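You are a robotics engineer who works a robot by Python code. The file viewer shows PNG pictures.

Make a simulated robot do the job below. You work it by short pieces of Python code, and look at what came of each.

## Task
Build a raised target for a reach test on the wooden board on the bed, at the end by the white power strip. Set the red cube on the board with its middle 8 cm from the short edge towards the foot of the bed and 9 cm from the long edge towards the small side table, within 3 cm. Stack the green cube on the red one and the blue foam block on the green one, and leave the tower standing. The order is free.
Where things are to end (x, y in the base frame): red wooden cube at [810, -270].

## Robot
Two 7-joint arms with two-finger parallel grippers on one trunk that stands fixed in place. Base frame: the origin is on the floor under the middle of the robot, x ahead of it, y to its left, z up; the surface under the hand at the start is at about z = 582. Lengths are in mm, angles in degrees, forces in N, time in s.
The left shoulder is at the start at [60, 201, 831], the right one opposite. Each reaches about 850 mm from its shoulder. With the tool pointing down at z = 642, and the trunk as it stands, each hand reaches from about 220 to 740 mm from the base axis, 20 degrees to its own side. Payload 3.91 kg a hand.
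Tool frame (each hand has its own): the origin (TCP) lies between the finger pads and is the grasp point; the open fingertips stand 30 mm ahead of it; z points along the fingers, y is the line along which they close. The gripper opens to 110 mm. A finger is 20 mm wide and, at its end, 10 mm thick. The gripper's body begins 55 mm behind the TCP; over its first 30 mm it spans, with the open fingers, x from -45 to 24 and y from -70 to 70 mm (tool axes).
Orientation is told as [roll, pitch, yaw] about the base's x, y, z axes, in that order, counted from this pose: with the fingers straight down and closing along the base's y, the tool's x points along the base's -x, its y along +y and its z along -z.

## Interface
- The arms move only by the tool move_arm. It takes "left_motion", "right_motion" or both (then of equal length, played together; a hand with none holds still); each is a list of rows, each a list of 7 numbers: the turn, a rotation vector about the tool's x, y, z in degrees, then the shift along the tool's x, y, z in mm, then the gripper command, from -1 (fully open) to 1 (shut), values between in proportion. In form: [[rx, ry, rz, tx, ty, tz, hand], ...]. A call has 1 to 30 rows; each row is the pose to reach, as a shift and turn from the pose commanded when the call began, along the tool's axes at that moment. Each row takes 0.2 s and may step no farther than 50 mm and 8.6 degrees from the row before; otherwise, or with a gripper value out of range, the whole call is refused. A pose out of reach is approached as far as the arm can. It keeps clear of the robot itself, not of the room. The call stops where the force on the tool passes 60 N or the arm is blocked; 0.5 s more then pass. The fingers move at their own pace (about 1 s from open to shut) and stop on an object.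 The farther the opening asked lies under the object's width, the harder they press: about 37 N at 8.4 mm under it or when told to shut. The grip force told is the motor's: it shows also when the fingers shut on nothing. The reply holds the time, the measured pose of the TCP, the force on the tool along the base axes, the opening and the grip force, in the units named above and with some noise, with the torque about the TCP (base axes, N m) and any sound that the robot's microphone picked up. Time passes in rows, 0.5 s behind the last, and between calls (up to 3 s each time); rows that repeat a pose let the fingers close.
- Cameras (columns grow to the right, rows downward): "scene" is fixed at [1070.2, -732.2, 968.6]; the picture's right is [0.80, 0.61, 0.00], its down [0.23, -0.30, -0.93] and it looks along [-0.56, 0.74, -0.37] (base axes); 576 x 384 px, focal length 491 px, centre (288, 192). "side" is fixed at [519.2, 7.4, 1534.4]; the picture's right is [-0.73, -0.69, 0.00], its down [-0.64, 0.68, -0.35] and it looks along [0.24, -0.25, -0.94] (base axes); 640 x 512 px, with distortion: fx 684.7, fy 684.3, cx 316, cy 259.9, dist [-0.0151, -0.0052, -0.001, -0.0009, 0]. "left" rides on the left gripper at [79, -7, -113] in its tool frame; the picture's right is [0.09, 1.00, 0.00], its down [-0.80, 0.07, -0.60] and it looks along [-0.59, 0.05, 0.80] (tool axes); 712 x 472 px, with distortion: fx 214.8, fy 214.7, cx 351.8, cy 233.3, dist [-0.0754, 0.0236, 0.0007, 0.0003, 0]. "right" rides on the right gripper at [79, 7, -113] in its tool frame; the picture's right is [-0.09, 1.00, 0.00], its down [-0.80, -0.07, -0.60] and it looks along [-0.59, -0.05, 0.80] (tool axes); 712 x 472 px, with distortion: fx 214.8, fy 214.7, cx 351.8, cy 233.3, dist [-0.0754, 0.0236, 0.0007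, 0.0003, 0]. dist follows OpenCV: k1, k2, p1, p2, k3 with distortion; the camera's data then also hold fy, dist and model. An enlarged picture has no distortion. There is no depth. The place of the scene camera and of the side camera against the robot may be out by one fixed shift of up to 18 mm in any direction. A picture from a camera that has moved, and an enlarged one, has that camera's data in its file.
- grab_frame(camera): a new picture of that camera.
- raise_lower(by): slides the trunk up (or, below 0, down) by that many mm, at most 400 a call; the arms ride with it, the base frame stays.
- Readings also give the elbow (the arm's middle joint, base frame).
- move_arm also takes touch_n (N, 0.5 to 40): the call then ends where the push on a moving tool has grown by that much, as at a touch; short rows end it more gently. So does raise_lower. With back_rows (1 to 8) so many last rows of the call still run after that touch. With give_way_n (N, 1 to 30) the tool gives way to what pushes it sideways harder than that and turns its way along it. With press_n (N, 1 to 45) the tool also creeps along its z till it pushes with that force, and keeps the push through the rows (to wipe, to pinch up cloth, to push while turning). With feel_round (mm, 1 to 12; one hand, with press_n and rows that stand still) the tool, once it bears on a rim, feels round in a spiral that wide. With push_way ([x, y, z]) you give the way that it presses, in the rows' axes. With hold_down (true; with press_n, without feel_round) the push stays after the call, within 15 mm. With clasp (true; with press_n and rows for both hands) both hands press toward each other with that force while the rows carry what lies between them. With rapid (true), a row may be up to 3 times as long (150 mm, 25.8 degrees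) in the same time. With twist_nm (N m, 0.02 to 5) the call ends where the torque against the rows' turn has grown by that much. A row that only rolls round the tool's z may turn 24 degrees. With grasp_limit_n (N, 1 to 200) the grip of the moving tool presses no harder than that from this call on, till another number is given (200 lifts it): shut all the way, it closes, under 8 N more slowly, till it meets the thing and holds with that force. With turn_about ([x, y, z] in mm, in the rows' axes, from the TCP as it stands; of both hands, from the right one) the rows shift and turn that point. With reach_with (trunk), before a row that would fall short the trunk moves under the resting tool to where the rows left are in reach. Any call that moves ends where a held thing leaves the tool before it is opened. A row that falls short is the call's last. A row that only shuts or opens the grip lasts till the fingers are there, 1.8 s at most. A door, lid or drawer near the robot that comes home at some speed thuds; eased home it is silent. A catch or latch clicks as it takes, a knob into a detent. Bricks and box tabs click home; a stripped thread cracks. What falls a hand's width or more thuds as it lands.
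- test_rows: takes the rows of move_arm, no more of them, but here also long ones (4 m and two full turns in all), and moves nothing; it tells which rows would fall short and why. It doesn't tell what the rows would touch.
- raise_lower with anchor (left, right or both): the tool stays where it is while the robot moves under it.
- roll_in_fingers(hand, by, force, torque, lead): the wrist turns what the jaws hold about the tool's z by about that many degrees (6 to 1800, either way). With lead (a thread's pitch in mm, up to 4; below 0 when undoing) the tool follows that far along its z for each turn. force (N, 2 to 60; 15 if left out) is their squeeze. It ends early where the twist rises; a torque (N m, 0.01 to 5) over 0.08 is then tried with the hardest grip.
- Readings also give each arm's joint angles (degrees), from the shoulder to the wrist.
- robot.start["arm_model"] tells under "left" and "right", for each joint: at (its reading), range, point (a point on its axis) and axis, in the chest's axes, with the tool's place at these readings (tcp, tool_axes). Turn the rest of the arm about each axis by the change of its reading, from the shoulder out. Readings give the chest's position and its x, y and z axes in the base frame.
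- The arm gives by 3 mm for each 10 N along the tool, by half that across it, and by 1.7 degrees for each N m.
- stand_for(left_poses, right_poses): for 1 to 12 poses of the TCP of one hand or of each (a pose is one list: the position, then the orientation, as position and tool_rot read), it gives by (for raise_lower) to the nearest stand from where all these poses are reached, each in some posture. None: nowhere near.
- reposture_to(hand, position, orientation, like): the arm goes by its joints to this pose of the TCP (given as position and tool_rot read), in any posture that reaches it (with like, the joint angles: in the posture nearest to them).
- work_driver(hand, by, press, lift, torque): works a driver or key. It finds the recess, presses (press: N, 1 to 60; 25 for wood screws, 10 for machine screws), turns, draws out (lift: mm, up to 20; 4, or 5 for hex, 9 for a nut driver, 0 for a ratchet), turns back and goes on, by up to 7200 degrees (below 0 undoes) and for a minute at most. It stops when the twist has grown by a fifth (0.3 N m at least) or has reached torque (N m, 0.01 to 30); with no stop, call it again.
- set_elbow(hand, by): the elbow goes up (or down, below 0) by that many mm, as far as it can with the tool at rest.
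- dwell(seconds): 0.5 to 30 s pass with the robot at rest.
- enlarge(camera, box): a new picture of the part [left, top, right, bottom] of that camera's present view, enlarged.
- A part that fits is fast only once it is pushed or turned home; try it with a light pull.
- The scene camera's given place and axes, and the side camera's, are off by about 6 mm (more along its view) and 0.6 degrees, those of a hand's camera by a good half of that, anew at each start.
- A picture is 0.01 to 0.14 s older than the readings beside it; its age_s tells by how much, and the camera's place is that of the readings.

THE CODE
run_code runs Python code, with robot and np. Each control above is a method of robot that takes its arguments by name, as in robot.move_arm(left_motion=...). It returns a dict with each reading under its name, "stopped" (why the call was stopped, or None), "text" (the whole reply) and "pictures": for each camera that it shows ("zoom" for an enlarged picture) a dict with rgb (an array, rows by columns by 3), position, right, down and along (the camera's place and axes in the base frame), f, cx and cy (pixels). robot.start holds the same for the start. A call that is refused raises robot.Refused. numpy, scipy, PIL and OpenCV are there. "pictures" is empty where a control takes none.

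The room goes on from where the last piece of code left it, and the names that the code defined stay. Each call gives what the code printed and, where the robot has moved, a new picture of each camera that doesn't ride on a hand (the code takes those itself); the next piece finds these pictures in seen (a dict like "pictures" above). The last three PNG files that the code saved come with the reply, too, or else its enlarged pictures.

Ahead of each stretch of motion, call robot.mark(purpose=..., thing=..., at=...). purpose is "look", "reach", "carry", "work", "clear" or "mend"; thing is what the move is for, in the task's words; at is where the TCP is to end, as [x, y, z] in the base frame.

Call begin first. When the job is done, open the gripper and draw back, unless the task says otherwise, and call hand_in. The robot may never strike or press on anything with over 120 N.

Request:
begin()

```text
The code runs in /workdir/runs/start0.
t: 0.0
left_position: [429.7, 118.5, 836.9]
left_tool_rot: [-0.1, 0.1, 0.0]
left_ft_force: [-0.5, 0.6, 0.1]
left_wrist_torque: [-0.02, -0.02, 0.02]
left_finger_gap: 110.0
left_gripper_force: 0.0
left_joint angles: [-24.2, 20.9, -2.6, 96.7, -18.7, 71.0, 29.1]
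left_elbow: [168.8, 265.1, 1145.2]
right_position: [405.3, -285.4, 911.4]
right_tool_rot: [0.0, 0.2, 0.0]
right_ft_force: [1.2, -0.4, 0.1]
right_wrist_torque: [0.0, 0.02, -0.04]
right_finger_gap: 110.0
right_gripper_force: 0.1
right_joint angles: [-6.3, 5.8, -3.4, 91.5, -19.8, 84.1, 5.2]
right_elbow: [92.6, -311.9, 1146.6]
trunk travel left (down, up): [-275.0, 315.0]
chest position: [2.4, -0.6, 831.6]
chest axes: [[1.0, 0.0, -0.0015], [0.0, 1.0, 0.0004], [0.0015, -0.0004, 1.0]]
at 0 s; pictures: scene, side
```

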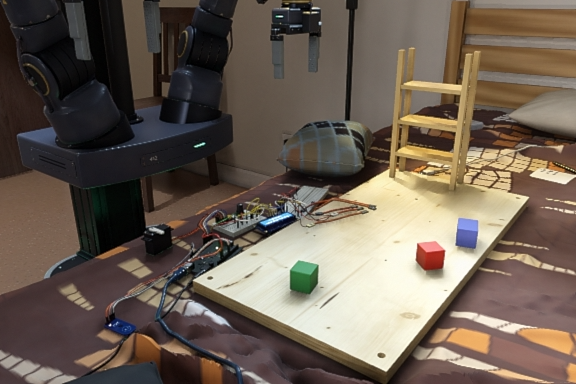

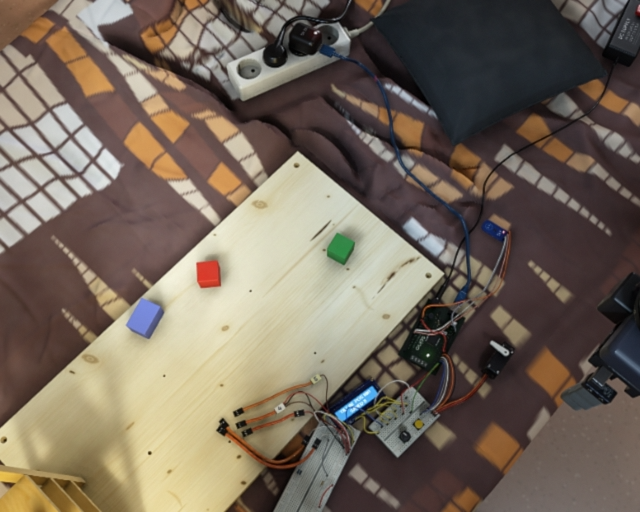

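```python
from PIL import Image
import cv2, json
print(robot.start.keys())
for k,v in robot.start['pictures'].items():
    print(k,{a:b for a,b in v.items() if a!='rgb'})
print(robot.start['arm_model'])
Z={}
Z['s1']=robot.enlarge(camera='side',box=[110,230,250,342])
Z['s2']=robot.enlarge(camera='side',box=[280,140,460,290])
Z['c1']=robot.enlarge(camera='scene',box=[390,200,510,280])
for k,v in Z.items():
    print(k,{a:b for a,b in v['pictures']['zoom'].items() if a!='rgb'}, v['pictures']['zoom']['rgb'].shape)
```

```text
dict_keys(['stopped', 'text', 't', 'left_position', 'left_tool_rot', 'left_ft_force', 'left_wrist_torque', 'left_finger_gap', 'left_gripper_force', 'left_joint angles', 'left_elbow', 'right_position', 'right_tool_rot', 'right_ft_force', 'right_wrist_torque', 'right_finger_gap', 'right_gripper_force', 'right_joint angles', 'right_elbow', 'trunk travel left (down, up)', 'chest position', 'chest axes', 'pictures', 'arm_model'])
scene {'position': array([1070.2, -732.2,  968.6]), 'right': array([0.7953, 0.6062, 0.    ]), 'down': array([ 0.2259, -0.2964, -0.928 ]), 'along': array([-0.5626,  0.738 , -0.3727]), 'f': 491.2, 'cx': 288.0, 'cy': 192.0, 'age_s': 0.089}
right {'position': array([ 325.1, -279. , 1023. ]), 'right': array([8.85e-02, 9.96e-01, 5.00e-04]), 'down': array([ 0.802 , -0.0715,  0.5931]), 'along': array([ 0.5908, -0.0521, -0.8051]), 'f': 214.8, 'cx': 351.8, 'cy': 233.3, 'fy': 214.7, 'dist': array([-0.0754,  0.0236,  0.0007,  0.0003,  0.    ]), 'model': 'radial', 'age_s': 0.025}
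left {'position': array([351.1, 111.3, 950.7]), 'right': array([-0.089 ,  0.996 ,  0.0013]), 'down': array([0.8015, 0.0708, 0.5938]), 'along': array([ 0.5913,  0.0538, -0.8046]), 'f': 214.8, 'cx': 351.8, 'cy': 233.3, 'fy': 214.7, 'dist': array([-0.0754,  0.0236,  0.0007,  0.0003,  0.    ]), 'model': 'radial', 'age_s': 0.038}
side {'position': array([ 519.2,    7.4, 1534.4]), 'right': array([-0.7277, -0.6859,  0.    ]), 'down': array([-0.6433,  0.6825, -0.3469]), 'along': array([ 0.2379, -0.2525, -0.9379]), 'f': 684.7, 'cx': 316.0, 'cy': 259.9, 'fy': 684.3, 'dist': array([-0.0151, -0.0052, -0.001 , -0.0009,  0.    ]), 'model': 'radial', 'age_s': 0.077}
{'left': {'at': [-24.17, 20.9, -2.63, 96.75, -18.71, 70.98, 29.14], 'range': [[-129.0, 129.0], [-84.0, 118.0], [-147.0, 147.0], [2.0, 152.0], [-164.0, 164.0], [-115.0, 115.0], [-172.0, 172.0]], 'point': [[59.0, 146.5, -150.9], [58.8, 201.7, 0.2], [91.6, 220.3, 94.3], [168.3, 263.7, 313.9], [250.8, 217.7, 281.6], [426.1, 120.0, 212.8], [426.3, 120.0, 142.8]], 'axis': [[-0.0014, 0.3432, 0.9393], [0.41, 0.8569, -0.3125], [-0.3241, -0.1834, -0.9281], [0.3705, 0.8781, -0.3029], [-0.8264, 0.4605, 0.3242], [0.487, 0.8734, 0.0006], [-0.0019, 0.0004, 1.0]], 'slides': [False, False, False, False, False, False, False], 'tcp': [426.5, 120.0, 7.8], 'tool_axes': [[-1.0, -0.0001, -0.0019], [-0.0001, 1.0, -0.0004], [0.0019, -0.0004, -1.0]]}, 'right': {'at': [-6.31, 5.85, -3.4, 91.5, -19.79, 84.07, 5.23], 'range': [[-129.0, 129.0], [-84.0, 118.0], [-147.0, 147.0], [2.0, 152.0], [-164.0, 164.0], [-115.0, 115.0], [-172.0, 172.0]], 'point': [[59.0, -146.0, -150.8], [58.8, -201.1, 0.4], [68.9, -234.6, 95.6], [92.5, -312.7, 317.6], [191.4, -303.7, 307.5], [401.6, -284.4, 286.0], [401.8, -284.5, 216.0]], 'axis': [[0.0014, 0.3426, -0.9395], [-0.1105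, 0.9338, 0.3403], [0.0999, -0.3302, 0.9386], [-0.0516, 0.9403, 0.3363], [0.9907, 0.0907, -0.1014], [-0.0912, 0.9958, -0.0006], [0.002, -0.0004, -1.0]], 'slides': [False, False, False, False, False, False, False], 'tcp': [402.0, -284.5, 81.0], 'tool_axes': [[-1.0, -0.0001, -0.002], [-0.0001, 1.0, -0.0004], [0.002, -0.0004, -1.0]]}}
s1 {'position': array([ 519.2,    7.4, 1534.4]), 'right': array([-0.7277, -0.6859,  0.    ]), 'down': array([-0.6433,  0.6825, -0.3469]), 'along': array([ 0.2379, -0.2525, -0.9379]), 'f': 3124.4, 'cx': 940.9, 'cy': 136.3, 'age_s': 0.077} (512, 640, 3)
s2 {'position': array([ 519.2,    7.4, 1534.4]), 'right': array([-0.7277, -0.6859,  0.    ]), 'down': array([-0.6433,  0.6825, -0.3469]), 'along': array([ 0.2379, -0.2525, -0.9379]), 'f': 2333.4, 'cx': 135.5, 'cy': 408.9, 'age_s': 0.077} (512, 640, 3)
c1 {'position': array([1070.2, -732.2,  968.6]), 'right': array([0.7953, 0.6062, 0.    ]), 'down': array([ 0.2259, -0.2964, -0.928 ]), 'along': array([-0.5626,  0.738 , -0.3727]), 'f': 2357.8, 'cx': -489.6, 'cy': -38.4, 'age_s': 0.089} (384, 576, 3)
at 0 s; pictures: 002_zoom.png, 003_zoom.png, 004_zoom.png
```

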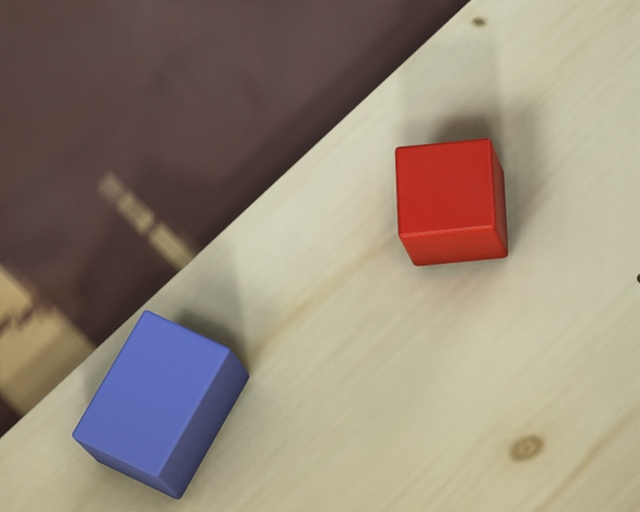

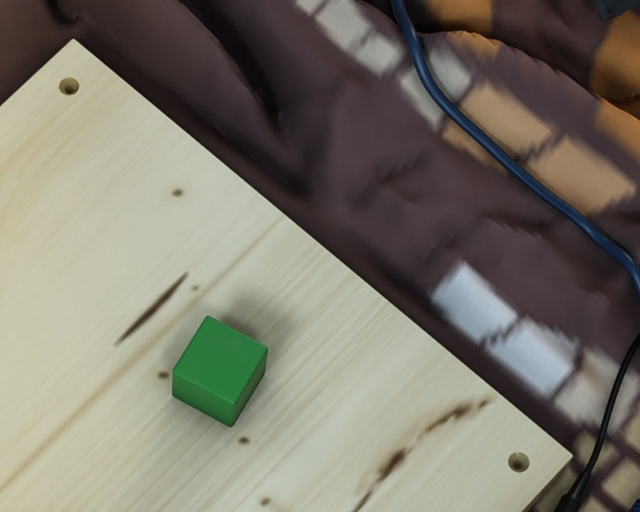

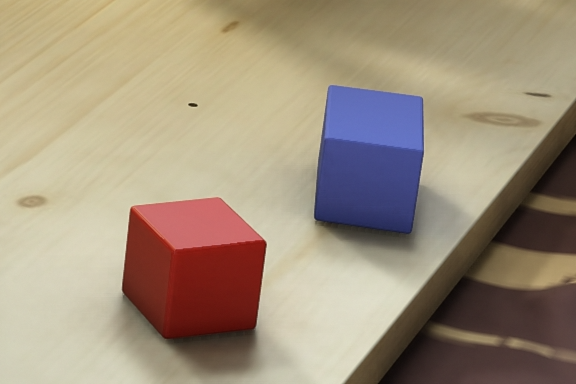

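```python
Z['c2']=robot.enlarge(camera='scene',box=[260,245,350,305])
Z['c3']=robot.enlarge(camera='scene',box=[180,235,420,395-11])
Z['r0']=robot.grab_frame(camera='right')
Z['l0']=robot.grab_frame(camera='left')
for k in ['c2','c3']:
    v=Z[k];print(k,{a:b for a,b in v['pictures']['zoom'].items() if a!='rgb'}, v['pictures']['zoom']['rgb'].shape)
Image.fromarray(Z['c2']['pictures']['zoom']['rgb']).save('a.png')
Image.fromarray(Z['c3']['pictures']['zoom']['rgb']).save('b.png')
Image.fromarray(np.vstack([Z['r0']['pictures']['right']['rgb'],Z['l0']['pictures']['left']['rgb']])).save('c.png')
```

```text
c2 {'position': array([1070.2, -732.2,  968.6]), 'right': array([0.7953, 0.6062, 0.    ]), 'down': array([ 0.2259, -0.2964, -0.928 ]), 'along': array([-0.5626,  0.738 , -0.3727]), 'f': 3143.8, 'cx': 179.2, 'cy': -339.2, 'age_s': 0.089} (384, 576, 3)
c3 {'position': array([1070.2, -732.2,  968.6]), 'right': array([0.7953, 0.6062, 0.    ]), 'down': array([ 0.2259, -0.2964, -0.928 ]), 'along': array([-0.5626,  0.738 , -0.3727]), 'f': 1178.9, 'cx': 259.2, 'cy': -76.8, 'age_s': 0.089} (384, 576, 3)
at 0 s; pictures: a.png, b.png, c.png
```

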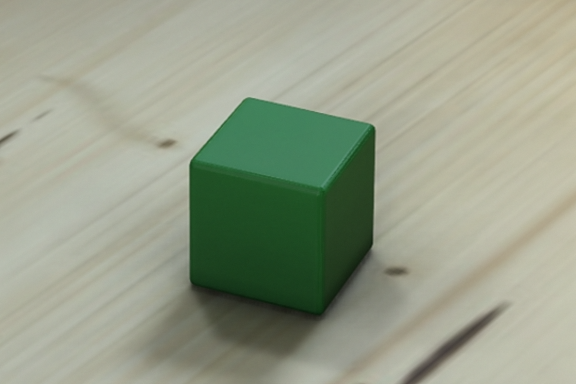

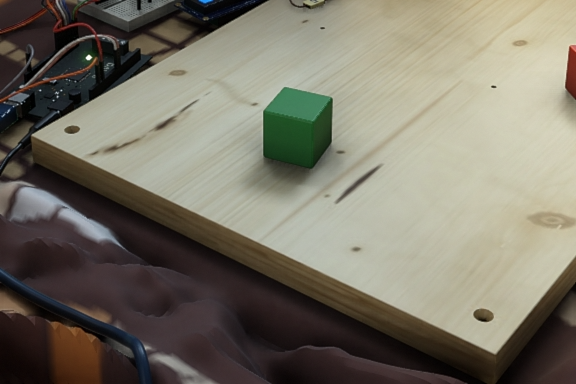

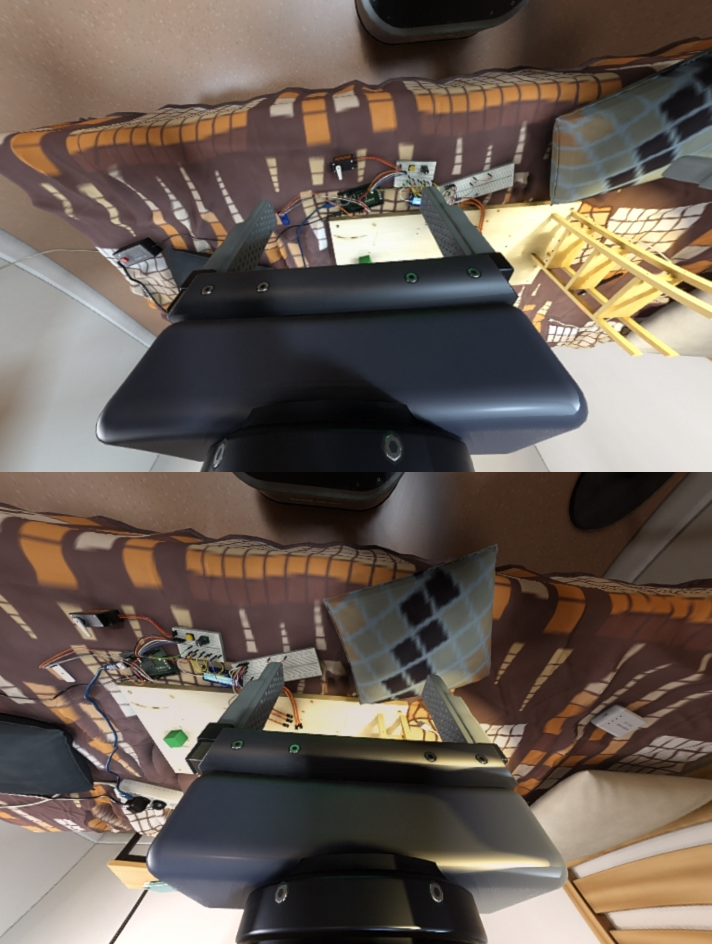

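```python
from scipy.spatial.transform import Rotation as Rot
from scipy.optimize import least_squares
np.set_printoptions(precision=1,suppress=True)
def cam(k):
    p=Z[k]['pictures']; return p['zoom'] if 'zoom' in p else list(p.values())[0]
def ray(c,uv):
    K=np.array([[c['f'],0,c['cx']],[0,c.get('fy',c['f']),c['cy']],[0,0,1.]])
    if 'dist' in c:
        xy=cv2.undistortPoints(np.array([[uv]],float),K,np.array(c['dist']))[0,0]
    else: xy=np.array([(uv[0]-c['cx'])/c['f'],(uv[1]-c['cy'])/c['f']])
    d=c['right']*xy[0]+c['down']*xy[1]+c['along']
    return np.array(c['position'],float),d/np.linalg.norm(d)
def proj(c,P):
    P=np.atleast_2d(P)-c['position']
    q=np.stack([P@c['right'],P@c['down'],P@c['along']],1)
    K=np.array([[c['f'],0,c['cx']],[0,c.get('fy',c['f']),c['cy']],[0,0,1.]])
    return cv2.projectPoints(q,np.zeros(3),np.zeros(3),K,np.array(c.get('dist',np.zeros(5)),float))[0][:,0]
def tri(*obs):
    A=np.zeros((3,3));b=np.zeros(3);rs=[]
    for c,uv in obs:
        o,d=ray(c,uv);M=np.eye(3)-np.outer(d,d);A+=M;b+=M@o;rs.append((o,M))
    P=np.linalg.solve(A,b)
    return P,[float(np.round(np.linalg.norm(M@(P-o)),1)) for o,M in rs]
def onz(c,uv,z):
    o,d=ray(c,uv);return o+d*(z-o[2])/d[2]
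print('corner far',tri((cam('s2'),(74,39)),(cam('c3'),(496,355))))
print('corner near',tri((cam('s2'),(572,456)),(cam('c3'),(32,136))))
print('hole far',tri((cam('s2'),(69,87)),(cam('c3'),(483,315))))
print('hole near',tri((cam('s2'),(519,463)),(cam('c3'),(72,129.5))))
print('knot',tri((cam('s2'),(178,192)),(cam('c3'),(356,249))))
print('knot',tri((cam('s2'),(163,375)),(cam('c2'),(397,271))))
print('knot',tri((cam('s2'),(244,440)),(cam('c2'),(166,144))))
print('knot',tri((cam('s1'),(526,448)),(cam('c1'),(32,201))))
for n,s,pts in [('g','s2',[(207,316),(268,347),(234,404),(173,371)]),('r','s1',[(396,147),(490,139),(495,226),(399,235)]),('b','s1',[(146,310),(230,349),(160,477),(73,435)])]:
    print(n,[onz(cam(s),p,620) for p in pts])
for n,s,pts in [('g','c2',[(247,97),(376,125),(325,190),(190,160)]),('r','c1',[(131,206),(220,197),(267,240),(174,250)]),('b','c1',[(329,85),(423,96),(424,151),(321,139)])]:
    print(n,[onz(cam(s),p,620) for p in pts])
```

```text
corner far (array([ 902.3, -351.3,  604. ]), [5.2, 5.2])
corner near (array([ 609.8, -350.8,  603.6]), [4.5, 4.5])
hole far (array([ 886.5, -332.1,  604.5]), [4.9, 4.9])
hole near (array([ 624.1, -332.9,  604.4]), [4.5, 4.5])
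knot (array([ 815.1, -327.1,  604.9]), [4.7, 4.7])
knot (array([ 761.1, -259.5,  604.6]), [4.8, 4.8])
knot (array([ 708.7, -261.1,  617.1]), [1.0, 1.0])
knot (array([782.6, -79.4, 604.2]), [5.3, 5.3])
g [array([ 757.9, -290.1,  620. ]), array([ 729.6, -297.4,  620. ]), array([ 722.7, -268.6,  620. ]), array([ 751.3, -261.9,  620. ])]
r [array([ 872.3, -119.7,  620. ]), array([ 852.9, -141.6,  620. ]), array([ 831.1, -122.9,  620. ]), array([ 850.5, -100.5,  620. ])]
b [array([889.2, -30.9, 620. ]), array([861.3, -40.1, 620. ]), array([846.9,   1.2, 620. ]), array([875.7,  10.5, 620. ])]
g [array([ 712.8, -238.7,  620. ]), array([ 742.3, -231.5,  620. ]), array([ 748.8, -260.1,  620. ]), array([ 719. , -267.7,  620. ])]
r [array([825. , -87.7, 620. ]), array([844.9, -64.9, 620. ]), array([867.3, -83.4, 620. ]), array([ 847.1, -106.7,  620. ])]
b [array([842.9,  39.8, 620. ]), array([872.1,  50.6, 620. ]), array([886. ,   7.5, 620. ]), array([855.8,  -4.2, 620. ])]
at 0 s; pictures: none, as the robot has not moved
```

```python
Z['r1']=robot.enlarge(camera='right',box=[315,195,435,275])
Z['l1']=robot.enlarge(camera='left',box=[110,200,260,300])
Z['g1']=robot.enlarge(camera='scene',box=[230,0,365,90])
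for k in ['r1','l1','g1']:
    v=Z[k];print(k,{a:b for a,b in v['pictures']['zoom'].items() if a!='rgb'}, v['pictures']['zoom']['rgb'].shape)
```

```text
r1 {'position': array([ 325.1, -279. , 1023. ]), 'right': array([0.1, 1. , 0. ]), 'down': array([ 0.8, -0.1,  0.6]), 'along': array([ 0.6, -0.1, -0.8]), 'f': 1257.3, 'cx': 217.6, 'cy': 227.5, 'age_s': 0.025} (475, 712, 3)
l1 {'position': array([351.1, 111.3, 950.7]), 'right': array([-0.1,  1. ,  0. ]), 'down': array([0.8, 0.1, 0.6]), 'along': array([ 0.6,  0.1, -0.8]), 'f': 930.7, 'cx': 1115.4, 'cy': 161.3, 'age_s': 0.038} (475, 712, 3)
g1 {'position': array([1070.2, -732.2,  968.6]), 'right': array([0.8, 0.6, 0. ]), 'down': array([ 0.2, -0.3, -0.9]), 'along': array([-0.6,  0.7, -0.4]), 'f': 2095.9, 'cx': 247.5, 'cy': 819.2, 'age_s': 0.089} (384, 576, 3)
at 0 s; pictures: 009_zoom.png, 010_zoom.png, 011_zoom.png
```

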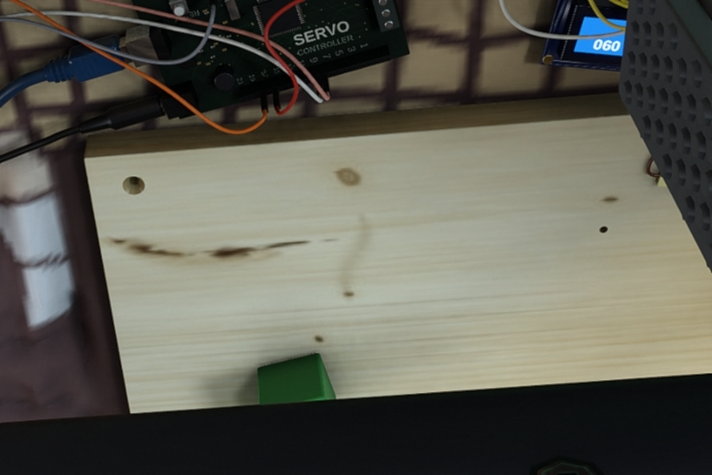

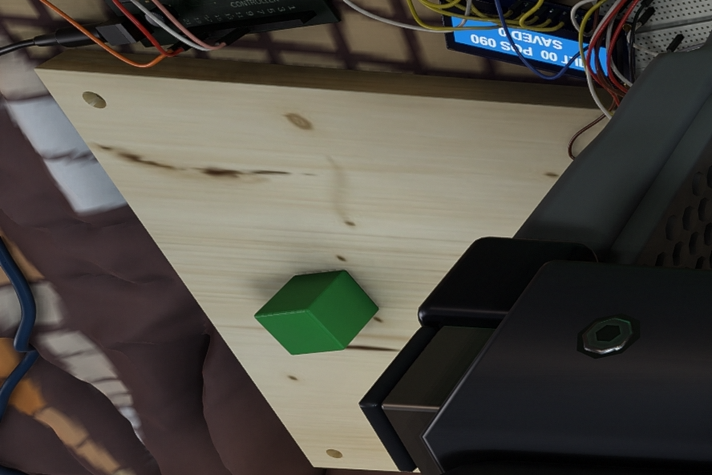

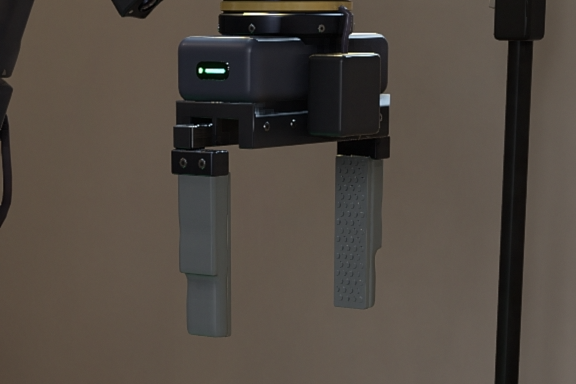

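```python
np.set_printoptions(precision=2,suppress=True)
Z['side']={'pictures':{'side':robot.start['pictures']['side']}}
Z['scene']={'pictures':{'scene':robot.start['pictures']['scene']}}
grp=lambda k:{'s':'side','c':'scene','r':'right','l':'left'}[k[0]] if k not in('scene','side') else k
feats={
'nc':[('s2',(572,456)),('c3',(32,136)),('r1',(84,157)),('l1',(35,69))],
'fc':[('s2',(74,39)),('c3',(496,355))],
'hn':[('s2',(519,463)),('c3',(72,129.5)),('r1',(134,185)),('l1',(94,100))],
'hf':[('s2',(69,87)),('c3',(483,315)),('l1',(334,454))],
'A':[('s2',(178,192)),('c3',(356,249)),('l1',(292.5,378))],
'B':[('s2',(163,375)),('c2',(397,271)),('l1',(378,320))],
'C':[('s2',(244,440)),('r1',(319,339)),('l1',(341,259))],
'D':[('s2',(266,502)),('c2',(166,144)),('r1',(349,294)),('l1',(350,224))],
'E':[('c3',(177,73)),('r1',(348,177)),('l1',(298,121))],
'F':[('r1',(603.5,229.5)),('c3',(322,28)),('side',(315,353))],
'G':[('s1',(526,448)),('c1',(32,201))],
'H':[('s1',(640,278)),('c1',(193,105))],
}
# boxes: corners (sx,sy,top?)
boxobs={
'g':[('s2',(207,316),(1,-1,1)),('s2',(268,347),(-1,-1,1)),('s2',(234,404),(-1,1,1)),('s2',(173,371),(1,1,1)),('s2',(232,427),(-1,1,0)),
     ('c2',(247,97),(-1,1,1)),('c2',(376,125),(1,1,1)),('c2',(325,190),(1,-1,1)),('c2',(190,160),(-1,-1,1)),('c2',(321,316),(1,-1,0)),('c2',(190,284),(-1,-1,0)),('c2',(373,245),(1,1,0))],
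'r':[('s1',(396,147),(1,-1,1)),('s1',(490,139),(-1,-1,1)),('s1',(495,226),(-1,1,1)),('s1',(399,235),(1,1,1)),('s1',(415,266),(1,1,0)),('s1',(508,257),(-1,1,0)),
     ('c1',(131,206),(-1,1,1)),('c1',(220,197),(1,1,1)),('c1',(267,240),(1,-1,1)),('c1',(174,250),(-1,-1,1)),('c1',(122,291),(-1,1,0)),('c1',(165,338),(-1,-1,0)),('c1',(256,329),(1,-1,0))],
'b':[('s1',(146,310),(1,-1,1)),('s1',(230,349),(-1,-1,1)),('s1',(160,477),(-1,1,1)),('s1',(73,435),(1,1,1)),('s1',(180,499),(-1,1,0)),('s1',(249,376),(-1,-1,0)),
     ('c1',(329,85),(-1,1,1)),('c1',(423,96),(1,1,1)),('c1',(424,151),(1,-1,1)),('c1',(321,139),(-1,-1,1)),('c1',(314,219),(-1,-1,0)),('c1',(412,234),(1,-1,0))]}
G=['side','scene','right','left']
def adj(c,d):
    c=dict(c);R=Rot.from_rotvec(np.radians(d[3:])).as_matrix()
    c['position']=c['position']+d[:3]
    for a in('right','down','along'):c[a]=R@c[a]
    return c
def corner(b,s,zb):
    R=Rot.from_euler('z',b[2],degrees=True).as_matrix()
    return np.array([b[0],b[1],zb])+R@np.array([s[0]*b[3]/2,s[1]*b[4]/2,s[2]*b[5]])
fn=list(feats)
def unpack(x):
    sh=x[:3];D={g:x[3+6*i:9+6*i].copy() for i,g in enumerate(G)}
    zb=x[27];F=x[28:28+2*len(fn)].reshape(-1,2);B=x[28+2*len(fn):].reshape(-1,6)
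    return sh,D,zb,F,B
def res(x):
    sh,D,zb,F,B=unpack(x);r=[sh/8]
    for g in G:
        s=(4,0.4) if g in('side','scene') else (2,0.22)
        r+= [D[g][:3]/s[0],D[g][3:]/s[1]]
    D['side'][:3]+=sh;D['scene'][:3]+=sh
    for n,p in zip(fn,F):
        for k,uv in feats[n]:
            r.append((proj(adj(cam(k),D[grp(k)]),[p[0],p[1],zb])[0]-uv)/1.2)
    for n,b in zip('grb',B):
        for k,uv,s in boxobs[n]:
            r.append((proj(adj(cam(k),D[grp(k)]),corner(b,s,zb))[0]-uv)/1.5)
    return np.concatenate(r)
x0=np.r_[np.zeros(27),604,np.concatenate([onz(cam(feats[n][0][0]),feats[n][0][1],604)[:2] for n in fn]),735,-265,14,30,30,30,848,-105,48,30,30,30,866,-10,19,30,44,30]
sol=least_squares(res,x0)
sh,D,zb,F,B=unpack(sol.x)
cov=np.linalg.inv(sol.jac.T@sol.jac);sd=np.sqrt(np.diag(cov))
print(sol.cost,len(sol.fun),sh,D,zb,sd[27]);print(dict(zip(fn,F)));print(B);print(sd[-18:].reshape(3,6))
```

```text
16182.149045548207 173 [-0.37 15.82  1.06] {'side': array([ 2.82, 10.39,  0.1 , -1.16,  0.44, -0.12]), 'scene': array([-2.94, -6.44,  0.17, -1.95,  0.58,  0.48]), 'right': array([ 3.24,  1.36, -2.43,  0.16, -0.2 , -0.02]), 'left': array([-3.21, -2.35,  2.36, -0.22, -0.  , -0.08])} 595.1984704836739 2.906342962215475
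{'nc': array([ 602.65, -354.16]), 'fc': array([ 897.27, -353.2 ]), 'hn': array([ 617.34, -336.22]), 'hf': array([ 881.26, -334.23]), 'A': array([ 809.5 , -329.41]), 'B': array([ 755.16, -262.97]), 'C': array([ 709.54, -263.2 ]), 'D': array([ 684.38, -250.58]), 'E': array([ 621.81, -249.12]), 'F': array([ 658.78, -142.47]), 'G': array([775.6 , -79.81]), 'H': array([ 807.11, -108.43])}
[[ 734.59 -274.9    12.16   29.37   28.63   28.62]
 [ 845.49 -117.13   47.56   29.57   30.4    23.09]
 [ 862.3   -10.2    16.75   29.79   45.79   19.07]]
[[2.63 2.15 0.43 0.28 0.35 0.3 ]
 [3.05 2.1  0.44 0.3  0.36 0.32]
 [3.18 2.18 0.36 0.31 0.41 0.36]]
at 0 s; pictures: none, as the robot has not moved
```

```python
def report(sol):
    r=sol.fun[27:].reshape(-1,2);i=0
    for n in fn:
        for k,uv in feats[n]:
            print(n,k,r[i],end=' | ');i+=1
        print()
    for n in 'grb':
        for k,uv,s in boxobs[n]:
            print(n,k,s,r[i]);i+=1
sol=least_squares(res,x0,loss='soft_l1')
report(sol)
sh,D,zb,F,B=unpack(sol.x)
print(sol.cost,len(sol.fun),sh,D,zb);print(B)
```

```text
nc s2 [ 0.32 -0.2 ] | nc c3 [-0.59 -0.89] | nc r1 [1.55 0.9 ] | nc l1 [-0.46  0.06] | 
fc s2 [-0.29 -0.82] | fc c3 [-0.34 -0.79] | 
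hn s2 [-0.06 -0.55] | hn c3 [-0.2   0.36] | hn r1 [-0.   -0.48] | hn l1 [ 0.59 -0.32] | 
hf s2 [ 0.49 -0.1 ] | hf c3 [ 0.17 -0.12] | hf l1 [0.31 0.16] | 
A s2 [0.24 0.46] | A c3 [0.12 0.44] | A l1 [-0.02  0.45] | 
B s2 [0.28 0.09] | B c2 [ 0.15 -0.04] | B l1 [-0.1   0.12] | 
C s2 [-0.13  0.08] | C r1 [-0.06  0.1 ] | C l1 [-0.08 -0.14] | 
D s2 [-0.22 -0.22] | D c2 [ 0.31 -0.53] | D r1 [-0.32 -0.09] | D l1 [-0.5  -0.43] | 
E c3 [ 0.24 -0.06] | E r1 [-0.26 -0.26] | E l1 [0.13 0.09] | 
F r1 [-0.08  0.11] | F c3 [ 0.12 -0.39] | F side [0.34 0.13] | 
G s1 [ 0.41 -0.18] | G c1 [ 0.41 -0.99] | 
H s1 [-174.03    0.08] | H c1 [ -3.62 142.23] | 
g s2 (1, -1, 1) [-0.15 -0.06]
g s2 (-1, -1, 1) [-0.11  1.  ]
g s2 (-1, 1, 1) [0.06 0.11]
g s2 (1, 1, 1) [-0.21 -0.  ]
g s2 (-1, 1, 0) [-0.32  1.02]
g c2 (-1, 1, 1) [-0.64 -0.53]
g c2 (1, 1, 1) [-0.38 -0.26]
g c2 (1, -1, 1) [-0.81  0.5 ]
g c2 (-1, -1, 1) [0.27 0.07]
g c2 (1, -1, 0) [0.68 0.47]
g c2 (-1, -1, 0) [0.6  0.27]
g c2 (1, 1, 0) [-0.09  1.37]
r s1 (1, -1, 1) [-0.02  0.35]
r s1 (-1, -1, 1) [ 0.32 -0.17]
r s1 (-1, 1, 1) [0.   0.32]
r s1 (1, 1, 1) [0.34 0.29]
r s1 (1, 1, 0) [-0.03 -0.46]
r s1 (-1, 1, 0) [-0.16 -0.28]
r c1 (-1, 1, 1) [ 0.05 -0.39]
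r c1 (1, 1, 1) [ 0.38 -0.54]
r c1 (1, -1, 1) [0.01 0.3 ]
r c1 (-1, -1, 1) [0.31 0.25]
r c1 (-1, 1, 0) [0.14 0.11]
r c1 (-1, -1, 0) [-0.28  0.43]
r c1 (1, -1, 0) [-0.15 -0.53]
b s1 (1, -1, 1) [-0.42 -0.26]
b s1 (-1, -1, 1) [0.46 0.29]
b s1 (-1, 1, 1) [-0.95 -0.56]
b s1 (1, 1, 1) [-0.44  0.1 ]
b s1 (-1, 1, 0) [0.65 0.31]
b s1 (-1, -1, 0) [ 1.18 -0.04]
b c1 (-1, 1, 1) [-0.19 -0.  ]
b c1 (1, 1, 1) [-0.29  0.61]
b c1 (1, -1, 1) [-0.12  0.38]
b c1 (-1, -1, 1) [ 2.82 -0.41]
b c1 (-1, -1, 0) [ 0.22 -0.18]
b c1 (1, -1, 0) [-0.41 -0.86]
336.81136173058337 173 [-6.15 -0.84 -6.25] {'side': array([-0.44,  2.65,  2.42,  0.02, -0.17, -0.  ]), 'scene': array([-0.79, -3.03, -5.86,  0.06,  0.39,  0.18]), 'right': array([ 3.31,  1.77, -0.68,  0.12, -0.13,  0.06]), 'left': array([-1.98, -1.66,  1.08, -0.34, -0.02, -0.16])} 595.6941707739196
[[ 734.36 -274.47   13.08   29.34   28.73   29.63]
 [ 844.8  -117.86   48.93   29.2    28.78   29.47]
 [ 861.72  -12.41   18.22   29.69   43.3    28.93]]
at 0 s; pictures: none, as the robot has not moved
```

```python
feats.pop('H');fn=list(feats)
x0=np.r_[np.zeros(27),604,np.concatenate([onz(cam(feats[n][0][0]),feats[n][0][1],604)[:2] for n in fn]),735,-265,14,30,30,30,848,-105,48,30,30,30,866,-10,19,30,44,30]
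sol=least_squares(res,x0,loss='soft_l1');sh,D,zb,F,B=unpack(sol.x)
print(sol.cost,zb,B,dict(zip(fn,F)))
R0=np.diag([-1.,1,-1])
def Rrpy(r):return Rot.from_euler('xyz',r,degrees=True).as_matrix()@R0
def rpy(R):return Rot.from_matrix(R@R0.T).as_euler('xyz',degrees=True)
def Rt(yaw,tilt,flip=False):
    R=Rot.from_euler('z',yaw,degrees=True).as_matrix()@Rot.from_euler('y',-tilt,degrees=True).as_matrix()@R0
    return R@np.diag([-1.,-1,1]) if flip else R
print(Rt(0,45)[:,2],rpy(Rt(20,45)))
S={'right':np.array([61.2,-201.7]),'left':np.array([61.2,201.1])}
for n,c,yaws in [('red',(845,-118),[49,35,25,4,-41]),('blue',(862,-12),[18]),('tgt',(810,-270),[-5,13,25,49]),('green',(734,-274),[13])]:
  for h in S:
    for y in yaws:
        out=[]
        for t in (30,40,45,50,55,60,65,70):
            w=np.array(c)-(205+20)*np.sin(np.radians(t))*np.array([np.cos(np.radians(y)),np.sin(np.radians(y))])
            out.append(int(np.linalg.norm(w-S[h])))
        print(n,h,y,out)
for nm,c,y in [('blue',(862,-12),18),('red',(845,-118),49),('red',(845,-118),4),('red',(845,-118),25)]:
  for t in (45,50,55,60,65,70):
    for fl in (False,True):
        R=Rt(y,t,fl);p=np.array([*c,611])-20*R[:,2]
        r=robot.stand_for(right_poses=[[*p,*rpy(R)]])
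        print(nm,y,t,fl,r['text'] if isinstance(r,dict) else r)
```

```text
19.5420013456647 595.5506056704969 [[ 734.44 -274.47   13.1    29.35   28.74   29.65]
 [ 844.87 -117.79   48.97   29.2    28.76   29.57]
 [ 861.78  -12.34   18.25   29.7    43.27   29.07]] {'nc': array([ 603.32, -353.84]), 'fc': array([ 896.62, -353.82]), 'hn': array([ 617.92, -336.04]), 'hf': array([ 880.65, -334.55]), 'A': array([ 809.12, -329.6 ]), 'B': array([ 754.73, -261.71]), 'C': array([ 709.55, -263.55]), 'D': array([ 684.25, -249.49]), 'E': array([ 621.91, -248.29]), 'F': array([ 658.66, -141.16]), 'G': array([775.57, -80.31])}
[ 0.71  0.   -0.71] [  0. -45.  20.]
red right 49 [709, 689, 680, 672, 665, 659, 653, 649]
red right 35 [691, 665, 653, 642, 633, 624, 617, 611]
red right 25 [682, 653, 639, 627, 616, 607, 598, 592]
red right 4 [675, 643, 629, 616, 604, 593, 584, 577]
red right -41 [716, 697, 689, 682, 676, 670, 666, 662]
red left 49 [816, 811, 809, 807, 805, 804, 803, 803]
red left 35 [790, 777, 771, 766, 762, 758, 755, 752]
red left 25 [774, 755, 747, 739, 733, 727, 723, 719]
red left 4 [746, 719, 706, 695, 685, 676, 669, 663]
red left -41 [740, 710, 697, 685, 674, 664, 656, 649]
blue right 18 [710, 678, 664, 651, 639, 628, 619, 612]
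blue left 18 [736, 711, 700, 690, 681, 673, 666, 661]
tgt right -5 [639, 607, 592, 579, 567, 557, 547, 540]
tgt right 13 [646, 616, 602, 590, 579, 570, 561, 555]
tgt right 25 [657, 631, 619, 609, 599, 591, 584, 579]
tgt right 49 [692, 677, 671, 665, 661, 657, 653, 651]
tgt left -5 [786, 758, 746, 735, 725, 716, 709, 703]
tgt left 13 [809, 789, 780, 772, 765, 759, 754, 750]
tgt left 25 [829, 815, 809, 804, 799, 796, 792, 790]
tgt left 49 [874, 874, 874, 874, 875, 876, 876, 877]
green right 13 [571, 542, 528, 516, 506, 496, 488, 481]
green left 13 [753, 735, 727, 720, 714, 708, 704, 700]
blue 18 45 False by: None
blue 18 45 True by: None
blue 18 50 False by: None
blue 18 50 True by: None
blue 18 55 False by: None
blue 18 55 True by: None
blue 18 60 False by: None
blue 18 60 True by: None
blue 18 65 False by: None
blue 18 65 True by: None
blue 18 70 False by: -100.0
blue 18 70 True by: -100.0
red 49 45 False by: None
red 49 45 True by: None
red 49 50 False by: None
red 49 50 True by: None
red 49 55 False by: None
red 49 55 True by: None
red 49 60 False by: None
red 49 60 True by: None
red 49 65 False by: None
red 49 65 True by: None
red 49 70 False by: None
red 49 70 True by: None
red 4 45 False by: None
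red 4 45 True by: None
red 4 50 False by: None
red 4 50 True by: None
red 4 55 False by: -100.0
red 4 55 True by: -100.0
red 4 60 False by: -100.0
red 4 60 True by: -100.0
red 4 65 False by: -100.0
red 4 65 True by: -100.0
red 4 70 False by: -100.0
red 4 70 True by: -100.0
red 25 45 False by: None
red 25 45 True by: None
red 25 50 False by: None
red 25 50 True by: None
red 25 55 False by: None
red 25 55 True by: None
red 25 60 False by: -100.0
red 25 60 True by: -100.0
red 25 65 False by: -100.0
red 25 65 True by: -100.0
red 25 70 False by: -100.0
red 25 70 True by: -100.0
at 0 s; pictures: scene, side
```

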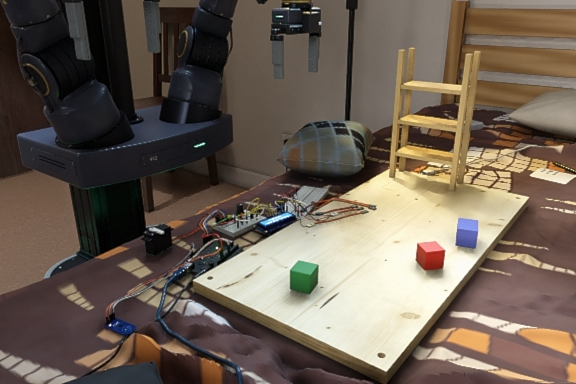

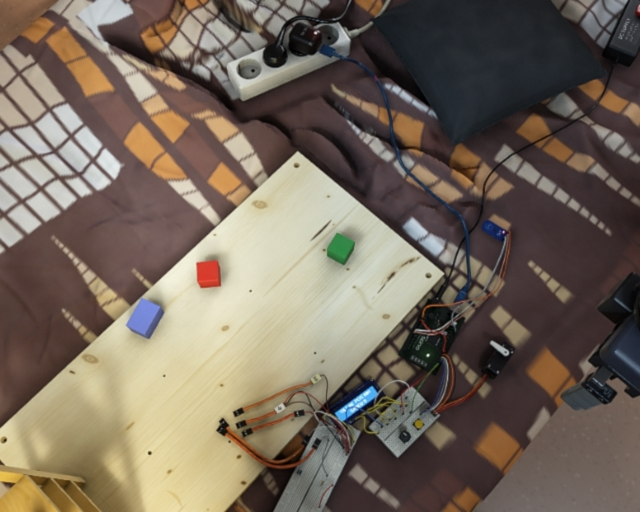

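```python
cmd={'right':(np.array(robot.start['right_position'],float),Rrpy(robot.start['right_tool_rot'])),'left':(np.array(robot.start['left_position'],float),Rrpy(robot.start['left_tool_rot']))}
def row(h,p,R,g):
    p0,Rr=cmd[h]
    return [*map(float,Rot.from_matrix(Rr.T@R).as_rotvec(degrees=True)),*map(float,Rr.T@(np.array(p)-p0)),float(g)]
for d in (600,615,625,635,642,648,655):
    R=Rt(18,58);w=np.array([61.2+d*np.cos(np.radians(11)),-201.7+d*np.sin(np.radians(11)),831])
    p=w+205*R[:,2]
    r=robot.test_rows(right_motion=[row('right',p,R,-1)])
    print(d,p,r['text'])
print(r.keys())
```

```text
600 [815.52 -33.49 722.37] every row is in reach
615 [830.24 -30.63 722.37] every row is in reach
625 [840.06 -28.72 722.37] every row is in reach
635 [849.87 -26.81 722.37] every row is in reach
642 [856.75 -25.48 722.37] every row is in reach
648 [862.64 -24.33 722.37] every row is in reach
655 [869.51 -23.   722.37] right hand would fall short: row 1 (row 1: joint 4 at its end (1 is at the shoulder); short by 6.0 mm and 1.0 degrees; no clear posture reaches the last pose from here; with reach_with the robot looks for a place from which the rows are in reach)
dict_keys(['stopped', 'text', 'right hand would fall short', 'pictures'])
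at 0 s; pictures: scene, side
```

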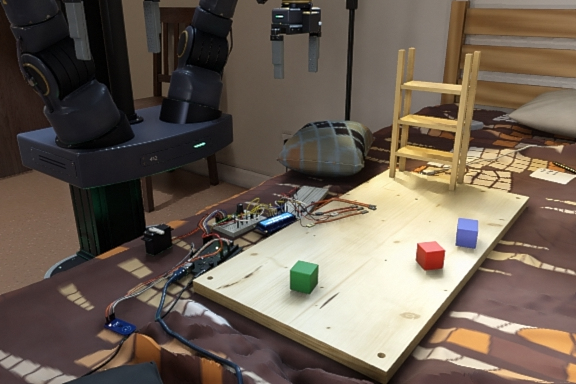

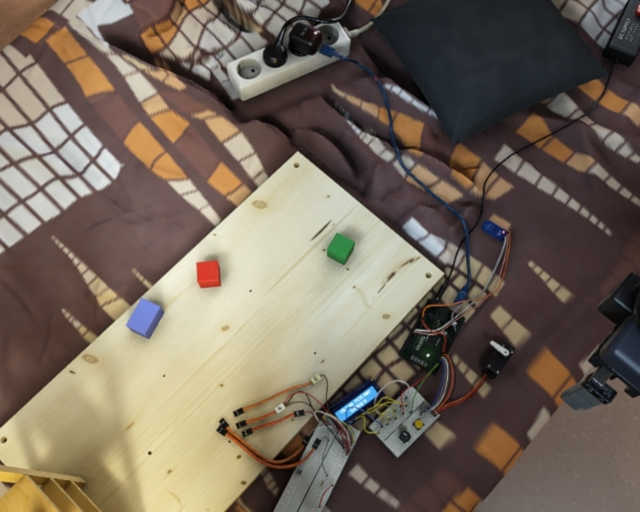

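```python
from scipy.spatial.transform import Slerp
from math import comb
last={'r':robot.start}; grip={'g':-1.0}
def gval(gap): return 1-2*gap/110
def show(r,h='right'):
    print('t',r['t'],'stop',r['stopped'],'pos',r[h+'_position'],'rot',r[h+'_tool_rot'],'F',r[h+'_ft_force'],'gap',r[h+'_finger_gap'],'gf',r[h+'_gripper_force'])
    print('  cmd',cmd[h][0],rpy(cmd[h][1]),'joints',r[h+'_joint angles'],'chest',r.get('chest position'))
    ex=[l for l in r['text'].split('\n') if not l.startswith(('left_','right_','t:','chest','trunk'))]
    if ex: print('  ',ex)
def ease(n):
    t=np.arange(1,n+1)/n; return 0.5-0.5*np.cos(np.pi*t)
def bez(P,s):
    P=np.array(P,float);n=len(P)-1
    u=np.linspace(0,1,400)
    C=sum(comb(n,i)*(u**i*(1-u)**(n-i))[:,None]*P[i] for i in range(n+1))
    L=np.r_[0,np.cumsum(np.linalg.norm(np.diff(C,axis=0),axis=1))];L/=L[-1]
    return np.stack([np.interp(s,L,C[:,k]) for k in range(3)],1)
def path(ctrl,R1,n,g1=None,rs=(0,1),gs=(0,1),start=None):
    p0,Ra,g0=start if start else (*cmd['right'],grip['g'])
    g1=g0 if g1 is None else g1
    s=ease(n);P=bez([p0]+list(ctrl),s)
    sl=Slerp([0,1],Rot.from_matrix([Ra,R1]))
    f=lambda a,x:float(np.clip((x-a[0])/(a[1]-a[0]),0,1))
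    return [(P[i],sl(f(rs,s[i])).as_matrix(),g0+(g1-g0)*f(gs,s[i])) for i in range(n)]
def rows(ps): return [row('right',*q) for q in ps]
def check(ps):
    pp=[cmd['right']]+[q[:2] for q in ps]
    print('max step',max(np.linalg.norm(a[0]-b[0]) for a,b in zip(pp,pp[1:])),max(np.degrees(Rot.from_matrix(a[1].T@b[1]).magnitude()) for a,b in zip(pp,pp[1:])))
    t=robot.test_rows(right_motion=rows(ps))['text'];print(t);return 'every row is in reach' in t
def go(ps,**kw):
    r=robot.move_arm(right_motion=rows(ps),**kw)
    if r['stopped']: cmd['right']=(np.array(r['right_position'],float),Rrpy(r['right_tool_rot']))
    else: cmd['right']=(np.array(ps[-1][0]),ps[-1][1])
    grip['g']=ps[-1][2];last['r']=r;show(r);return r
def tcp_for(c,R,ahead=25): return np.array(c,float)-ahead*R[:,2]
Rr=Rt(44,50)
Gr=np.array([844.9,-117.8,612.5])+24*Rr[:,1]
Pr=tcp_for(Gr,Rr);print(Pr,Rr[:,1])
pre=Pr-35*Rr[:,2]+[0,0,22]
robot.mark(purpose='reach',thing='red cube',at=[float(v) for v in Pr])
r=robot.raise_lower(by=-65)
cmd['right']=(np.array(r['right_position'],float),Rrpy(r['right_tool_rot']));show(r)
ps=path([pre-[130,90,-80],pre],Rr,16)
if check(ps):
    r=go(ps)
    Z['r2']=robot.grab_frame(camera='right')
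    Image.fromarray(cam('r2')['rgb']).save('a.png')
```

```text
[ 814.45 -113.84  628.57] [-0.69  0.72  0.  ]
t 1.4 stop None pos [404.1, -283.7, 847.1] rot [0.0, 0.2, 0.0] F [-0.3, 0.0, -1.4] gap 110.0 gf 0.1
  cmd [ 404.1 -283.7  847.1] [0.  0.2 0. ] joints [-6.0, 5.8, -3.1, 91.7, -19.8, 83.9, 5.3] chest [1.0, 0.1, 768.2]
max step 44.51685006384022 6.418288335999977
every row is in reach
t 5.6 stop None pos [795.4, -133.4, 674.5] rot [0.0, -50.0, 43.8] F [-0.2, 0.3, 0.5] gap 110.0 gf 0.1
  cmd [ 795.17 -132.46  673.07] [  0. -50.  44.] joints [8.4, 70.3, 22.8, 33.6, -2.1, 44.1, -56.1] chest [1.2, -0.8, 767.0]
   ["right joints allow a turn about the tool's z of: [240.0, -120.0]"]
at 6 s; pictures: scene, side, a.png
```

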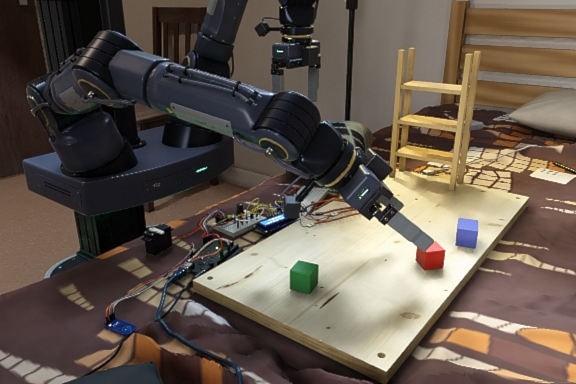

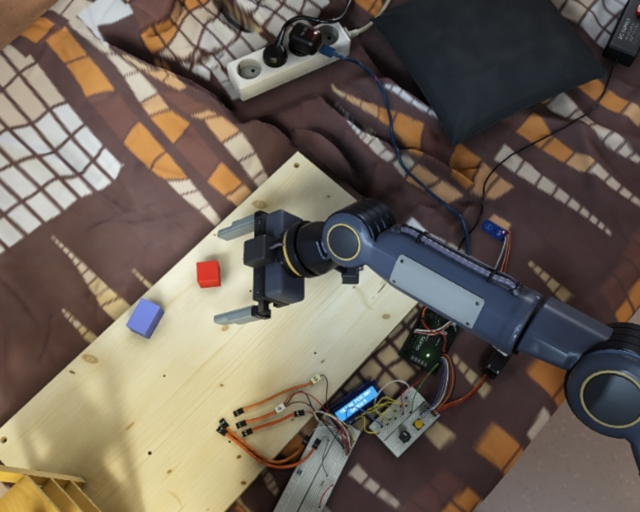

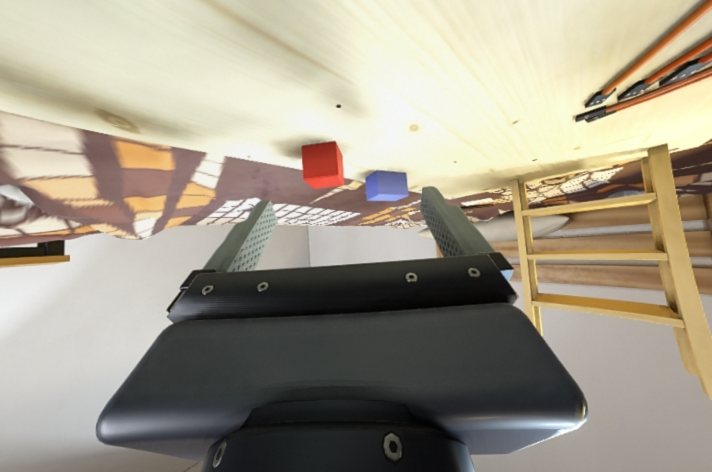

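```python
Z['r3']=robot.enlarge(camera='right',box=[270,90,450,210])
Z['c4']=robot.enlarge(camera='scene',box=[260,150,455,280])
Z['s3']=robot.enlarge(camera='side',box=[180,190,380,350])
for k in ['r3','c4','s3']:
    v=Z[k];print(k,{a:b for a,b in v['pictures']['zoom'].items() if a!='rgb'})
c=adj(cam('r3'),np.zeros(6))
for n,b in zip('grb',B):
    if n!='g': print(n,[(s,proj(c,corner(b,s,zb))[0]) for s in [(-1,-1,0),(-1,1,0),(-1,-1,1),(-1,1,1),(1,1,1),(1,-1,1),(1,1,0)]])
```

```text
r3 {'position': array([ 691.1, -223.7,  686.8]), 'right': array([-0.65,  0.76,  0.07]), 'down': array([ 0.09, -0.01,  1.  ]), 'along': array([ 0.76,  0.65, -0.06]), 'f': 806.1, 'cx': 323.3, 'cy': 562.0, 'age_s': 0.048}
c4 {'position': array([1070.2, -732.2,  968.6]), 'right': array([0.8 , 0.61, 0.  ]), 'down': array([ 0.23, -0.3 , -0.93]), 'along': array([-0.56,  0.74, -0.37]), 'f': 1451.0, 'cx': 82.7, 'cy': 124.1, 'age_s': 0.111}
s3 {'position': array([ 519.2,    7.4, 1534.4]), 'right': array([-0.73, -0.69,  0.  ]), 'down': array([-0.64,  0.68, -0.35]), 'along': array([ 0.24, -0.25, -0.94]), 'f': 2189.0, 'cx': 434.9, 'cy': 223.4, 'age_s': 0.1}
r [((-1, -1, 0), array([134.36, 211.99])), ((-1, 1, 0), array([261.03, 193.55])), ((-1, -1, 1), array([141.62, 342.6 ])), ((-1, 1, 1), array([269.83, 327.07])), ((1, 1, 1), array([294.66, 366.77])), ((1, -1, 1), array([183.95, 379.33])), ((1, 1, 0), array([286.89, 251.83]))]
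b [((-1, -1, 0), array([417.12, 311.27])), ((-1, 1, 0), array([531.94, 321.64])), ((-1, -1, 1), array([424.26, 403.27])), ((-1, 1, 1), array([539.43, 407.97])), ((1, 1, 1), array([488.28, 429.25])), ((1, -1, 1), array([381.48, 426.29])), ((1, 1, 0), array([481.81, 350.82]))]
at 6 s; pictures: 074_zoom.png, 075_zoom.png, 076_zoom.png
```

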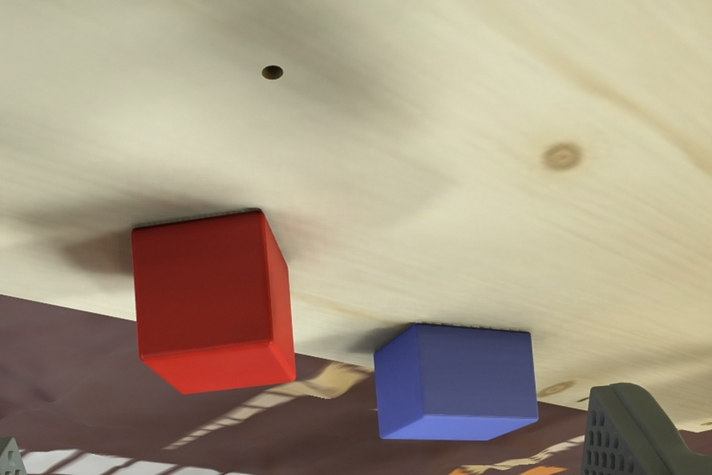

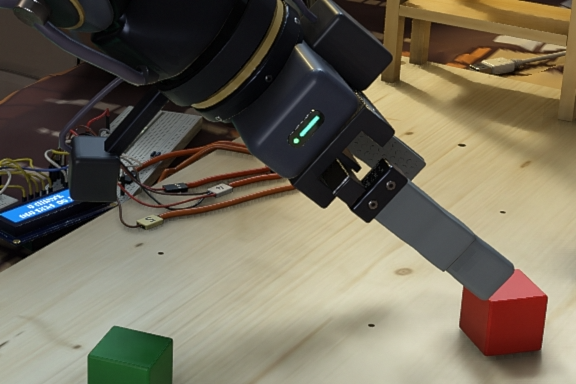

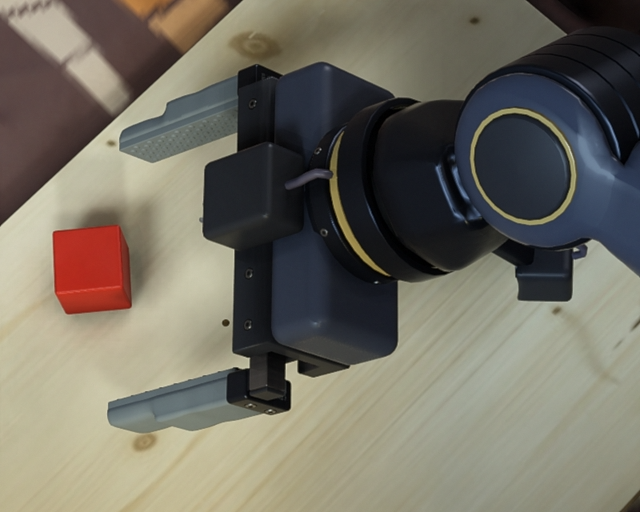

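```python
feats['G'].append(('r3',(562,157)));feats['G'].append(('s3',(145,442)));feats['G'].append(('c4',(403.5,271.5)))
feats['P']=[('r3',(272.5,72.5)),('s3',(225.5,323)),('c4',(371.5,325))]
feats['K']=[('r3',(556,389)),('c1',(503,119)),('side',(90,358))]
fn=list(feats)
boxobs['r']+=[('r3',(132,228),(-1,-1,0)),('r3',(262,208),(-1,1,0)),('r3',(139,358),(-1,-1,1)),('r3',(273,342),(-1,1,1)),('r3',(296,381),(1,1,1)),('r3',(183,394),(1,-1,1))]
boxobs['b']+=[('r3',(415,323),(-1,-1,0)),('r3',(531,332),(-1,1,0)),('r3',(423,415),(-1,-1,1)),('r3',(538,419),(-1,1,1)),('r3',(487,440),(1,1,1)),('r3',(380,439),(1,-1,1))]
pm=np.array(last['r']['right_position']);Rm=Rrpy(last['r']['right_tool_rot'])
known=[('c4',(486,303),pm+Rm@[10,-65,30]),('c4',(517,268),pm+Rm@[-10,-65,30]),('s3',(119,151),pm+Rm@[-10,-55,30]),('s3',(149,164),pm+Rm@[10,-55,30]),('s3',(107,404),pm+Rm@[-10,55,30])]
def adjh(c,d):
    A=np.stack([c['right'],c['down'],c['along']],1)
    return adj(c,np.r_[A@d[:3],A@d[3:]])
def camA(k,D):
    g=grp(k);return adjh(cam(k),D[g]) if g in('left','right') else adj(cam(k),D[g])
def res(x):
    sh,D,zb,F,B=unpack(x);r=[sh/8]
    for g in G:
        s=(4,0.4) if g in('side','scene') else (2,0.25)
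        r+= [D[g][:3]/s[0],D[g][3:]/s[1]]
    D['side'][:3]+=sh;D['scene'][:3]+=sh
    for n,p in zip(fn,F):
        for k,uv in feats[n]:
            r.append((proj(camA(k,D),[p[0],p[1],zb])[0]-uv)/(1.5 if k[0] in 'sc' else 2.5))
    for n,b in zip('grb',B):
        for k,uv,s in boxobs[n]:
            r.append((proj(camA(k,D),corner(b,s,zb))[0]-uv)/(1.5 if k[0] in 'sc' else 2.5))
    for k,uv,P in known: r.append((proj(camA(k,D),P)[0]-uv)/3)
    return np.concatenate(r)
x0=np.r_[np.zeros(27),596,np.concatenate([onz(cam(feats[n][0][0]),feats[n][0][1],596)[:2] for n in fn]),B.ravel()]
sol=least_squares(res,x0,loss='soft_l1');sh,D,zb,F,B=unpack(sol.x)
sd=np.sqrt(np.diag(np.linalg.inv(sol.jac.T@sol.jac)))
print(sol.cost,np.abs(sol.fun).max(),sol.fun[-10:],sh,D,zb,sd[27]);print(B,sd[-18:].reshape(3,6),dict(zip(fn,F)))
D['side'][:3]+=sh;D['scene'][:3]+=sh
```

```text
24.36314653702861 2.931599113251726 [ 0.39 -0.05  0.52  0.88 -0.65  0.62  0.81  0.61 -0.21 -1.3 ] [-9.83  1.42 -3.72] {'side': array([ 0.3 ,  2.67,  2.56,  0.05, -0.18, -0.11]), 'scene': array([-2.08, -2.12, -4.53,  0.12,  0.39,  0.11]), 'right': array([ 3.62, -0.23,  0.19, -0.32,  0.32,  0.08]), 'left': array([-0.41, -0.48, -3.85, -0.01, -0.47, -0.04])} 600.813153273108 1.0622263929497613
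[[ 730.5  -271.35   13.03   29.28   28.74   29.51]
 [ 840.9  -115.23   48.86   29.14   28.86   29.51]
 [ 858.    -10.17   18.17   29.56   43.15   29.3 ]] [[0.82 1.04 0.49 0.29 0.41 0.3 ]
 [0.74 0.91 0.42 0.29 0.32 0.3 ]
 [0.82 1.05 0.39 0.34 0.4  0.34]] {'nc': array([ 599.68, -350.04]), 'fc': array([ 892.19, -350.81]), 'hn': array([ 614.06, -332.24]), 'hf': array([ 876.27, -331.52]), 'A': array([ 804.91, -326.47]), 'B': array([ 750.76, -258.69]), 'C': array([ 705.54, -260.37]), 'D': array([ 680.39, -246.39]), 'E': array([ 618.19, -245.13]), 'F': array([ 655.03, -138.58]), 'G': array([771.81, -77.88]), 'P': array([ 784.63, -140.88]), 'K': array([876.75,  79.99])}
at 6 s; pictures: none, as the robot has not moved
```

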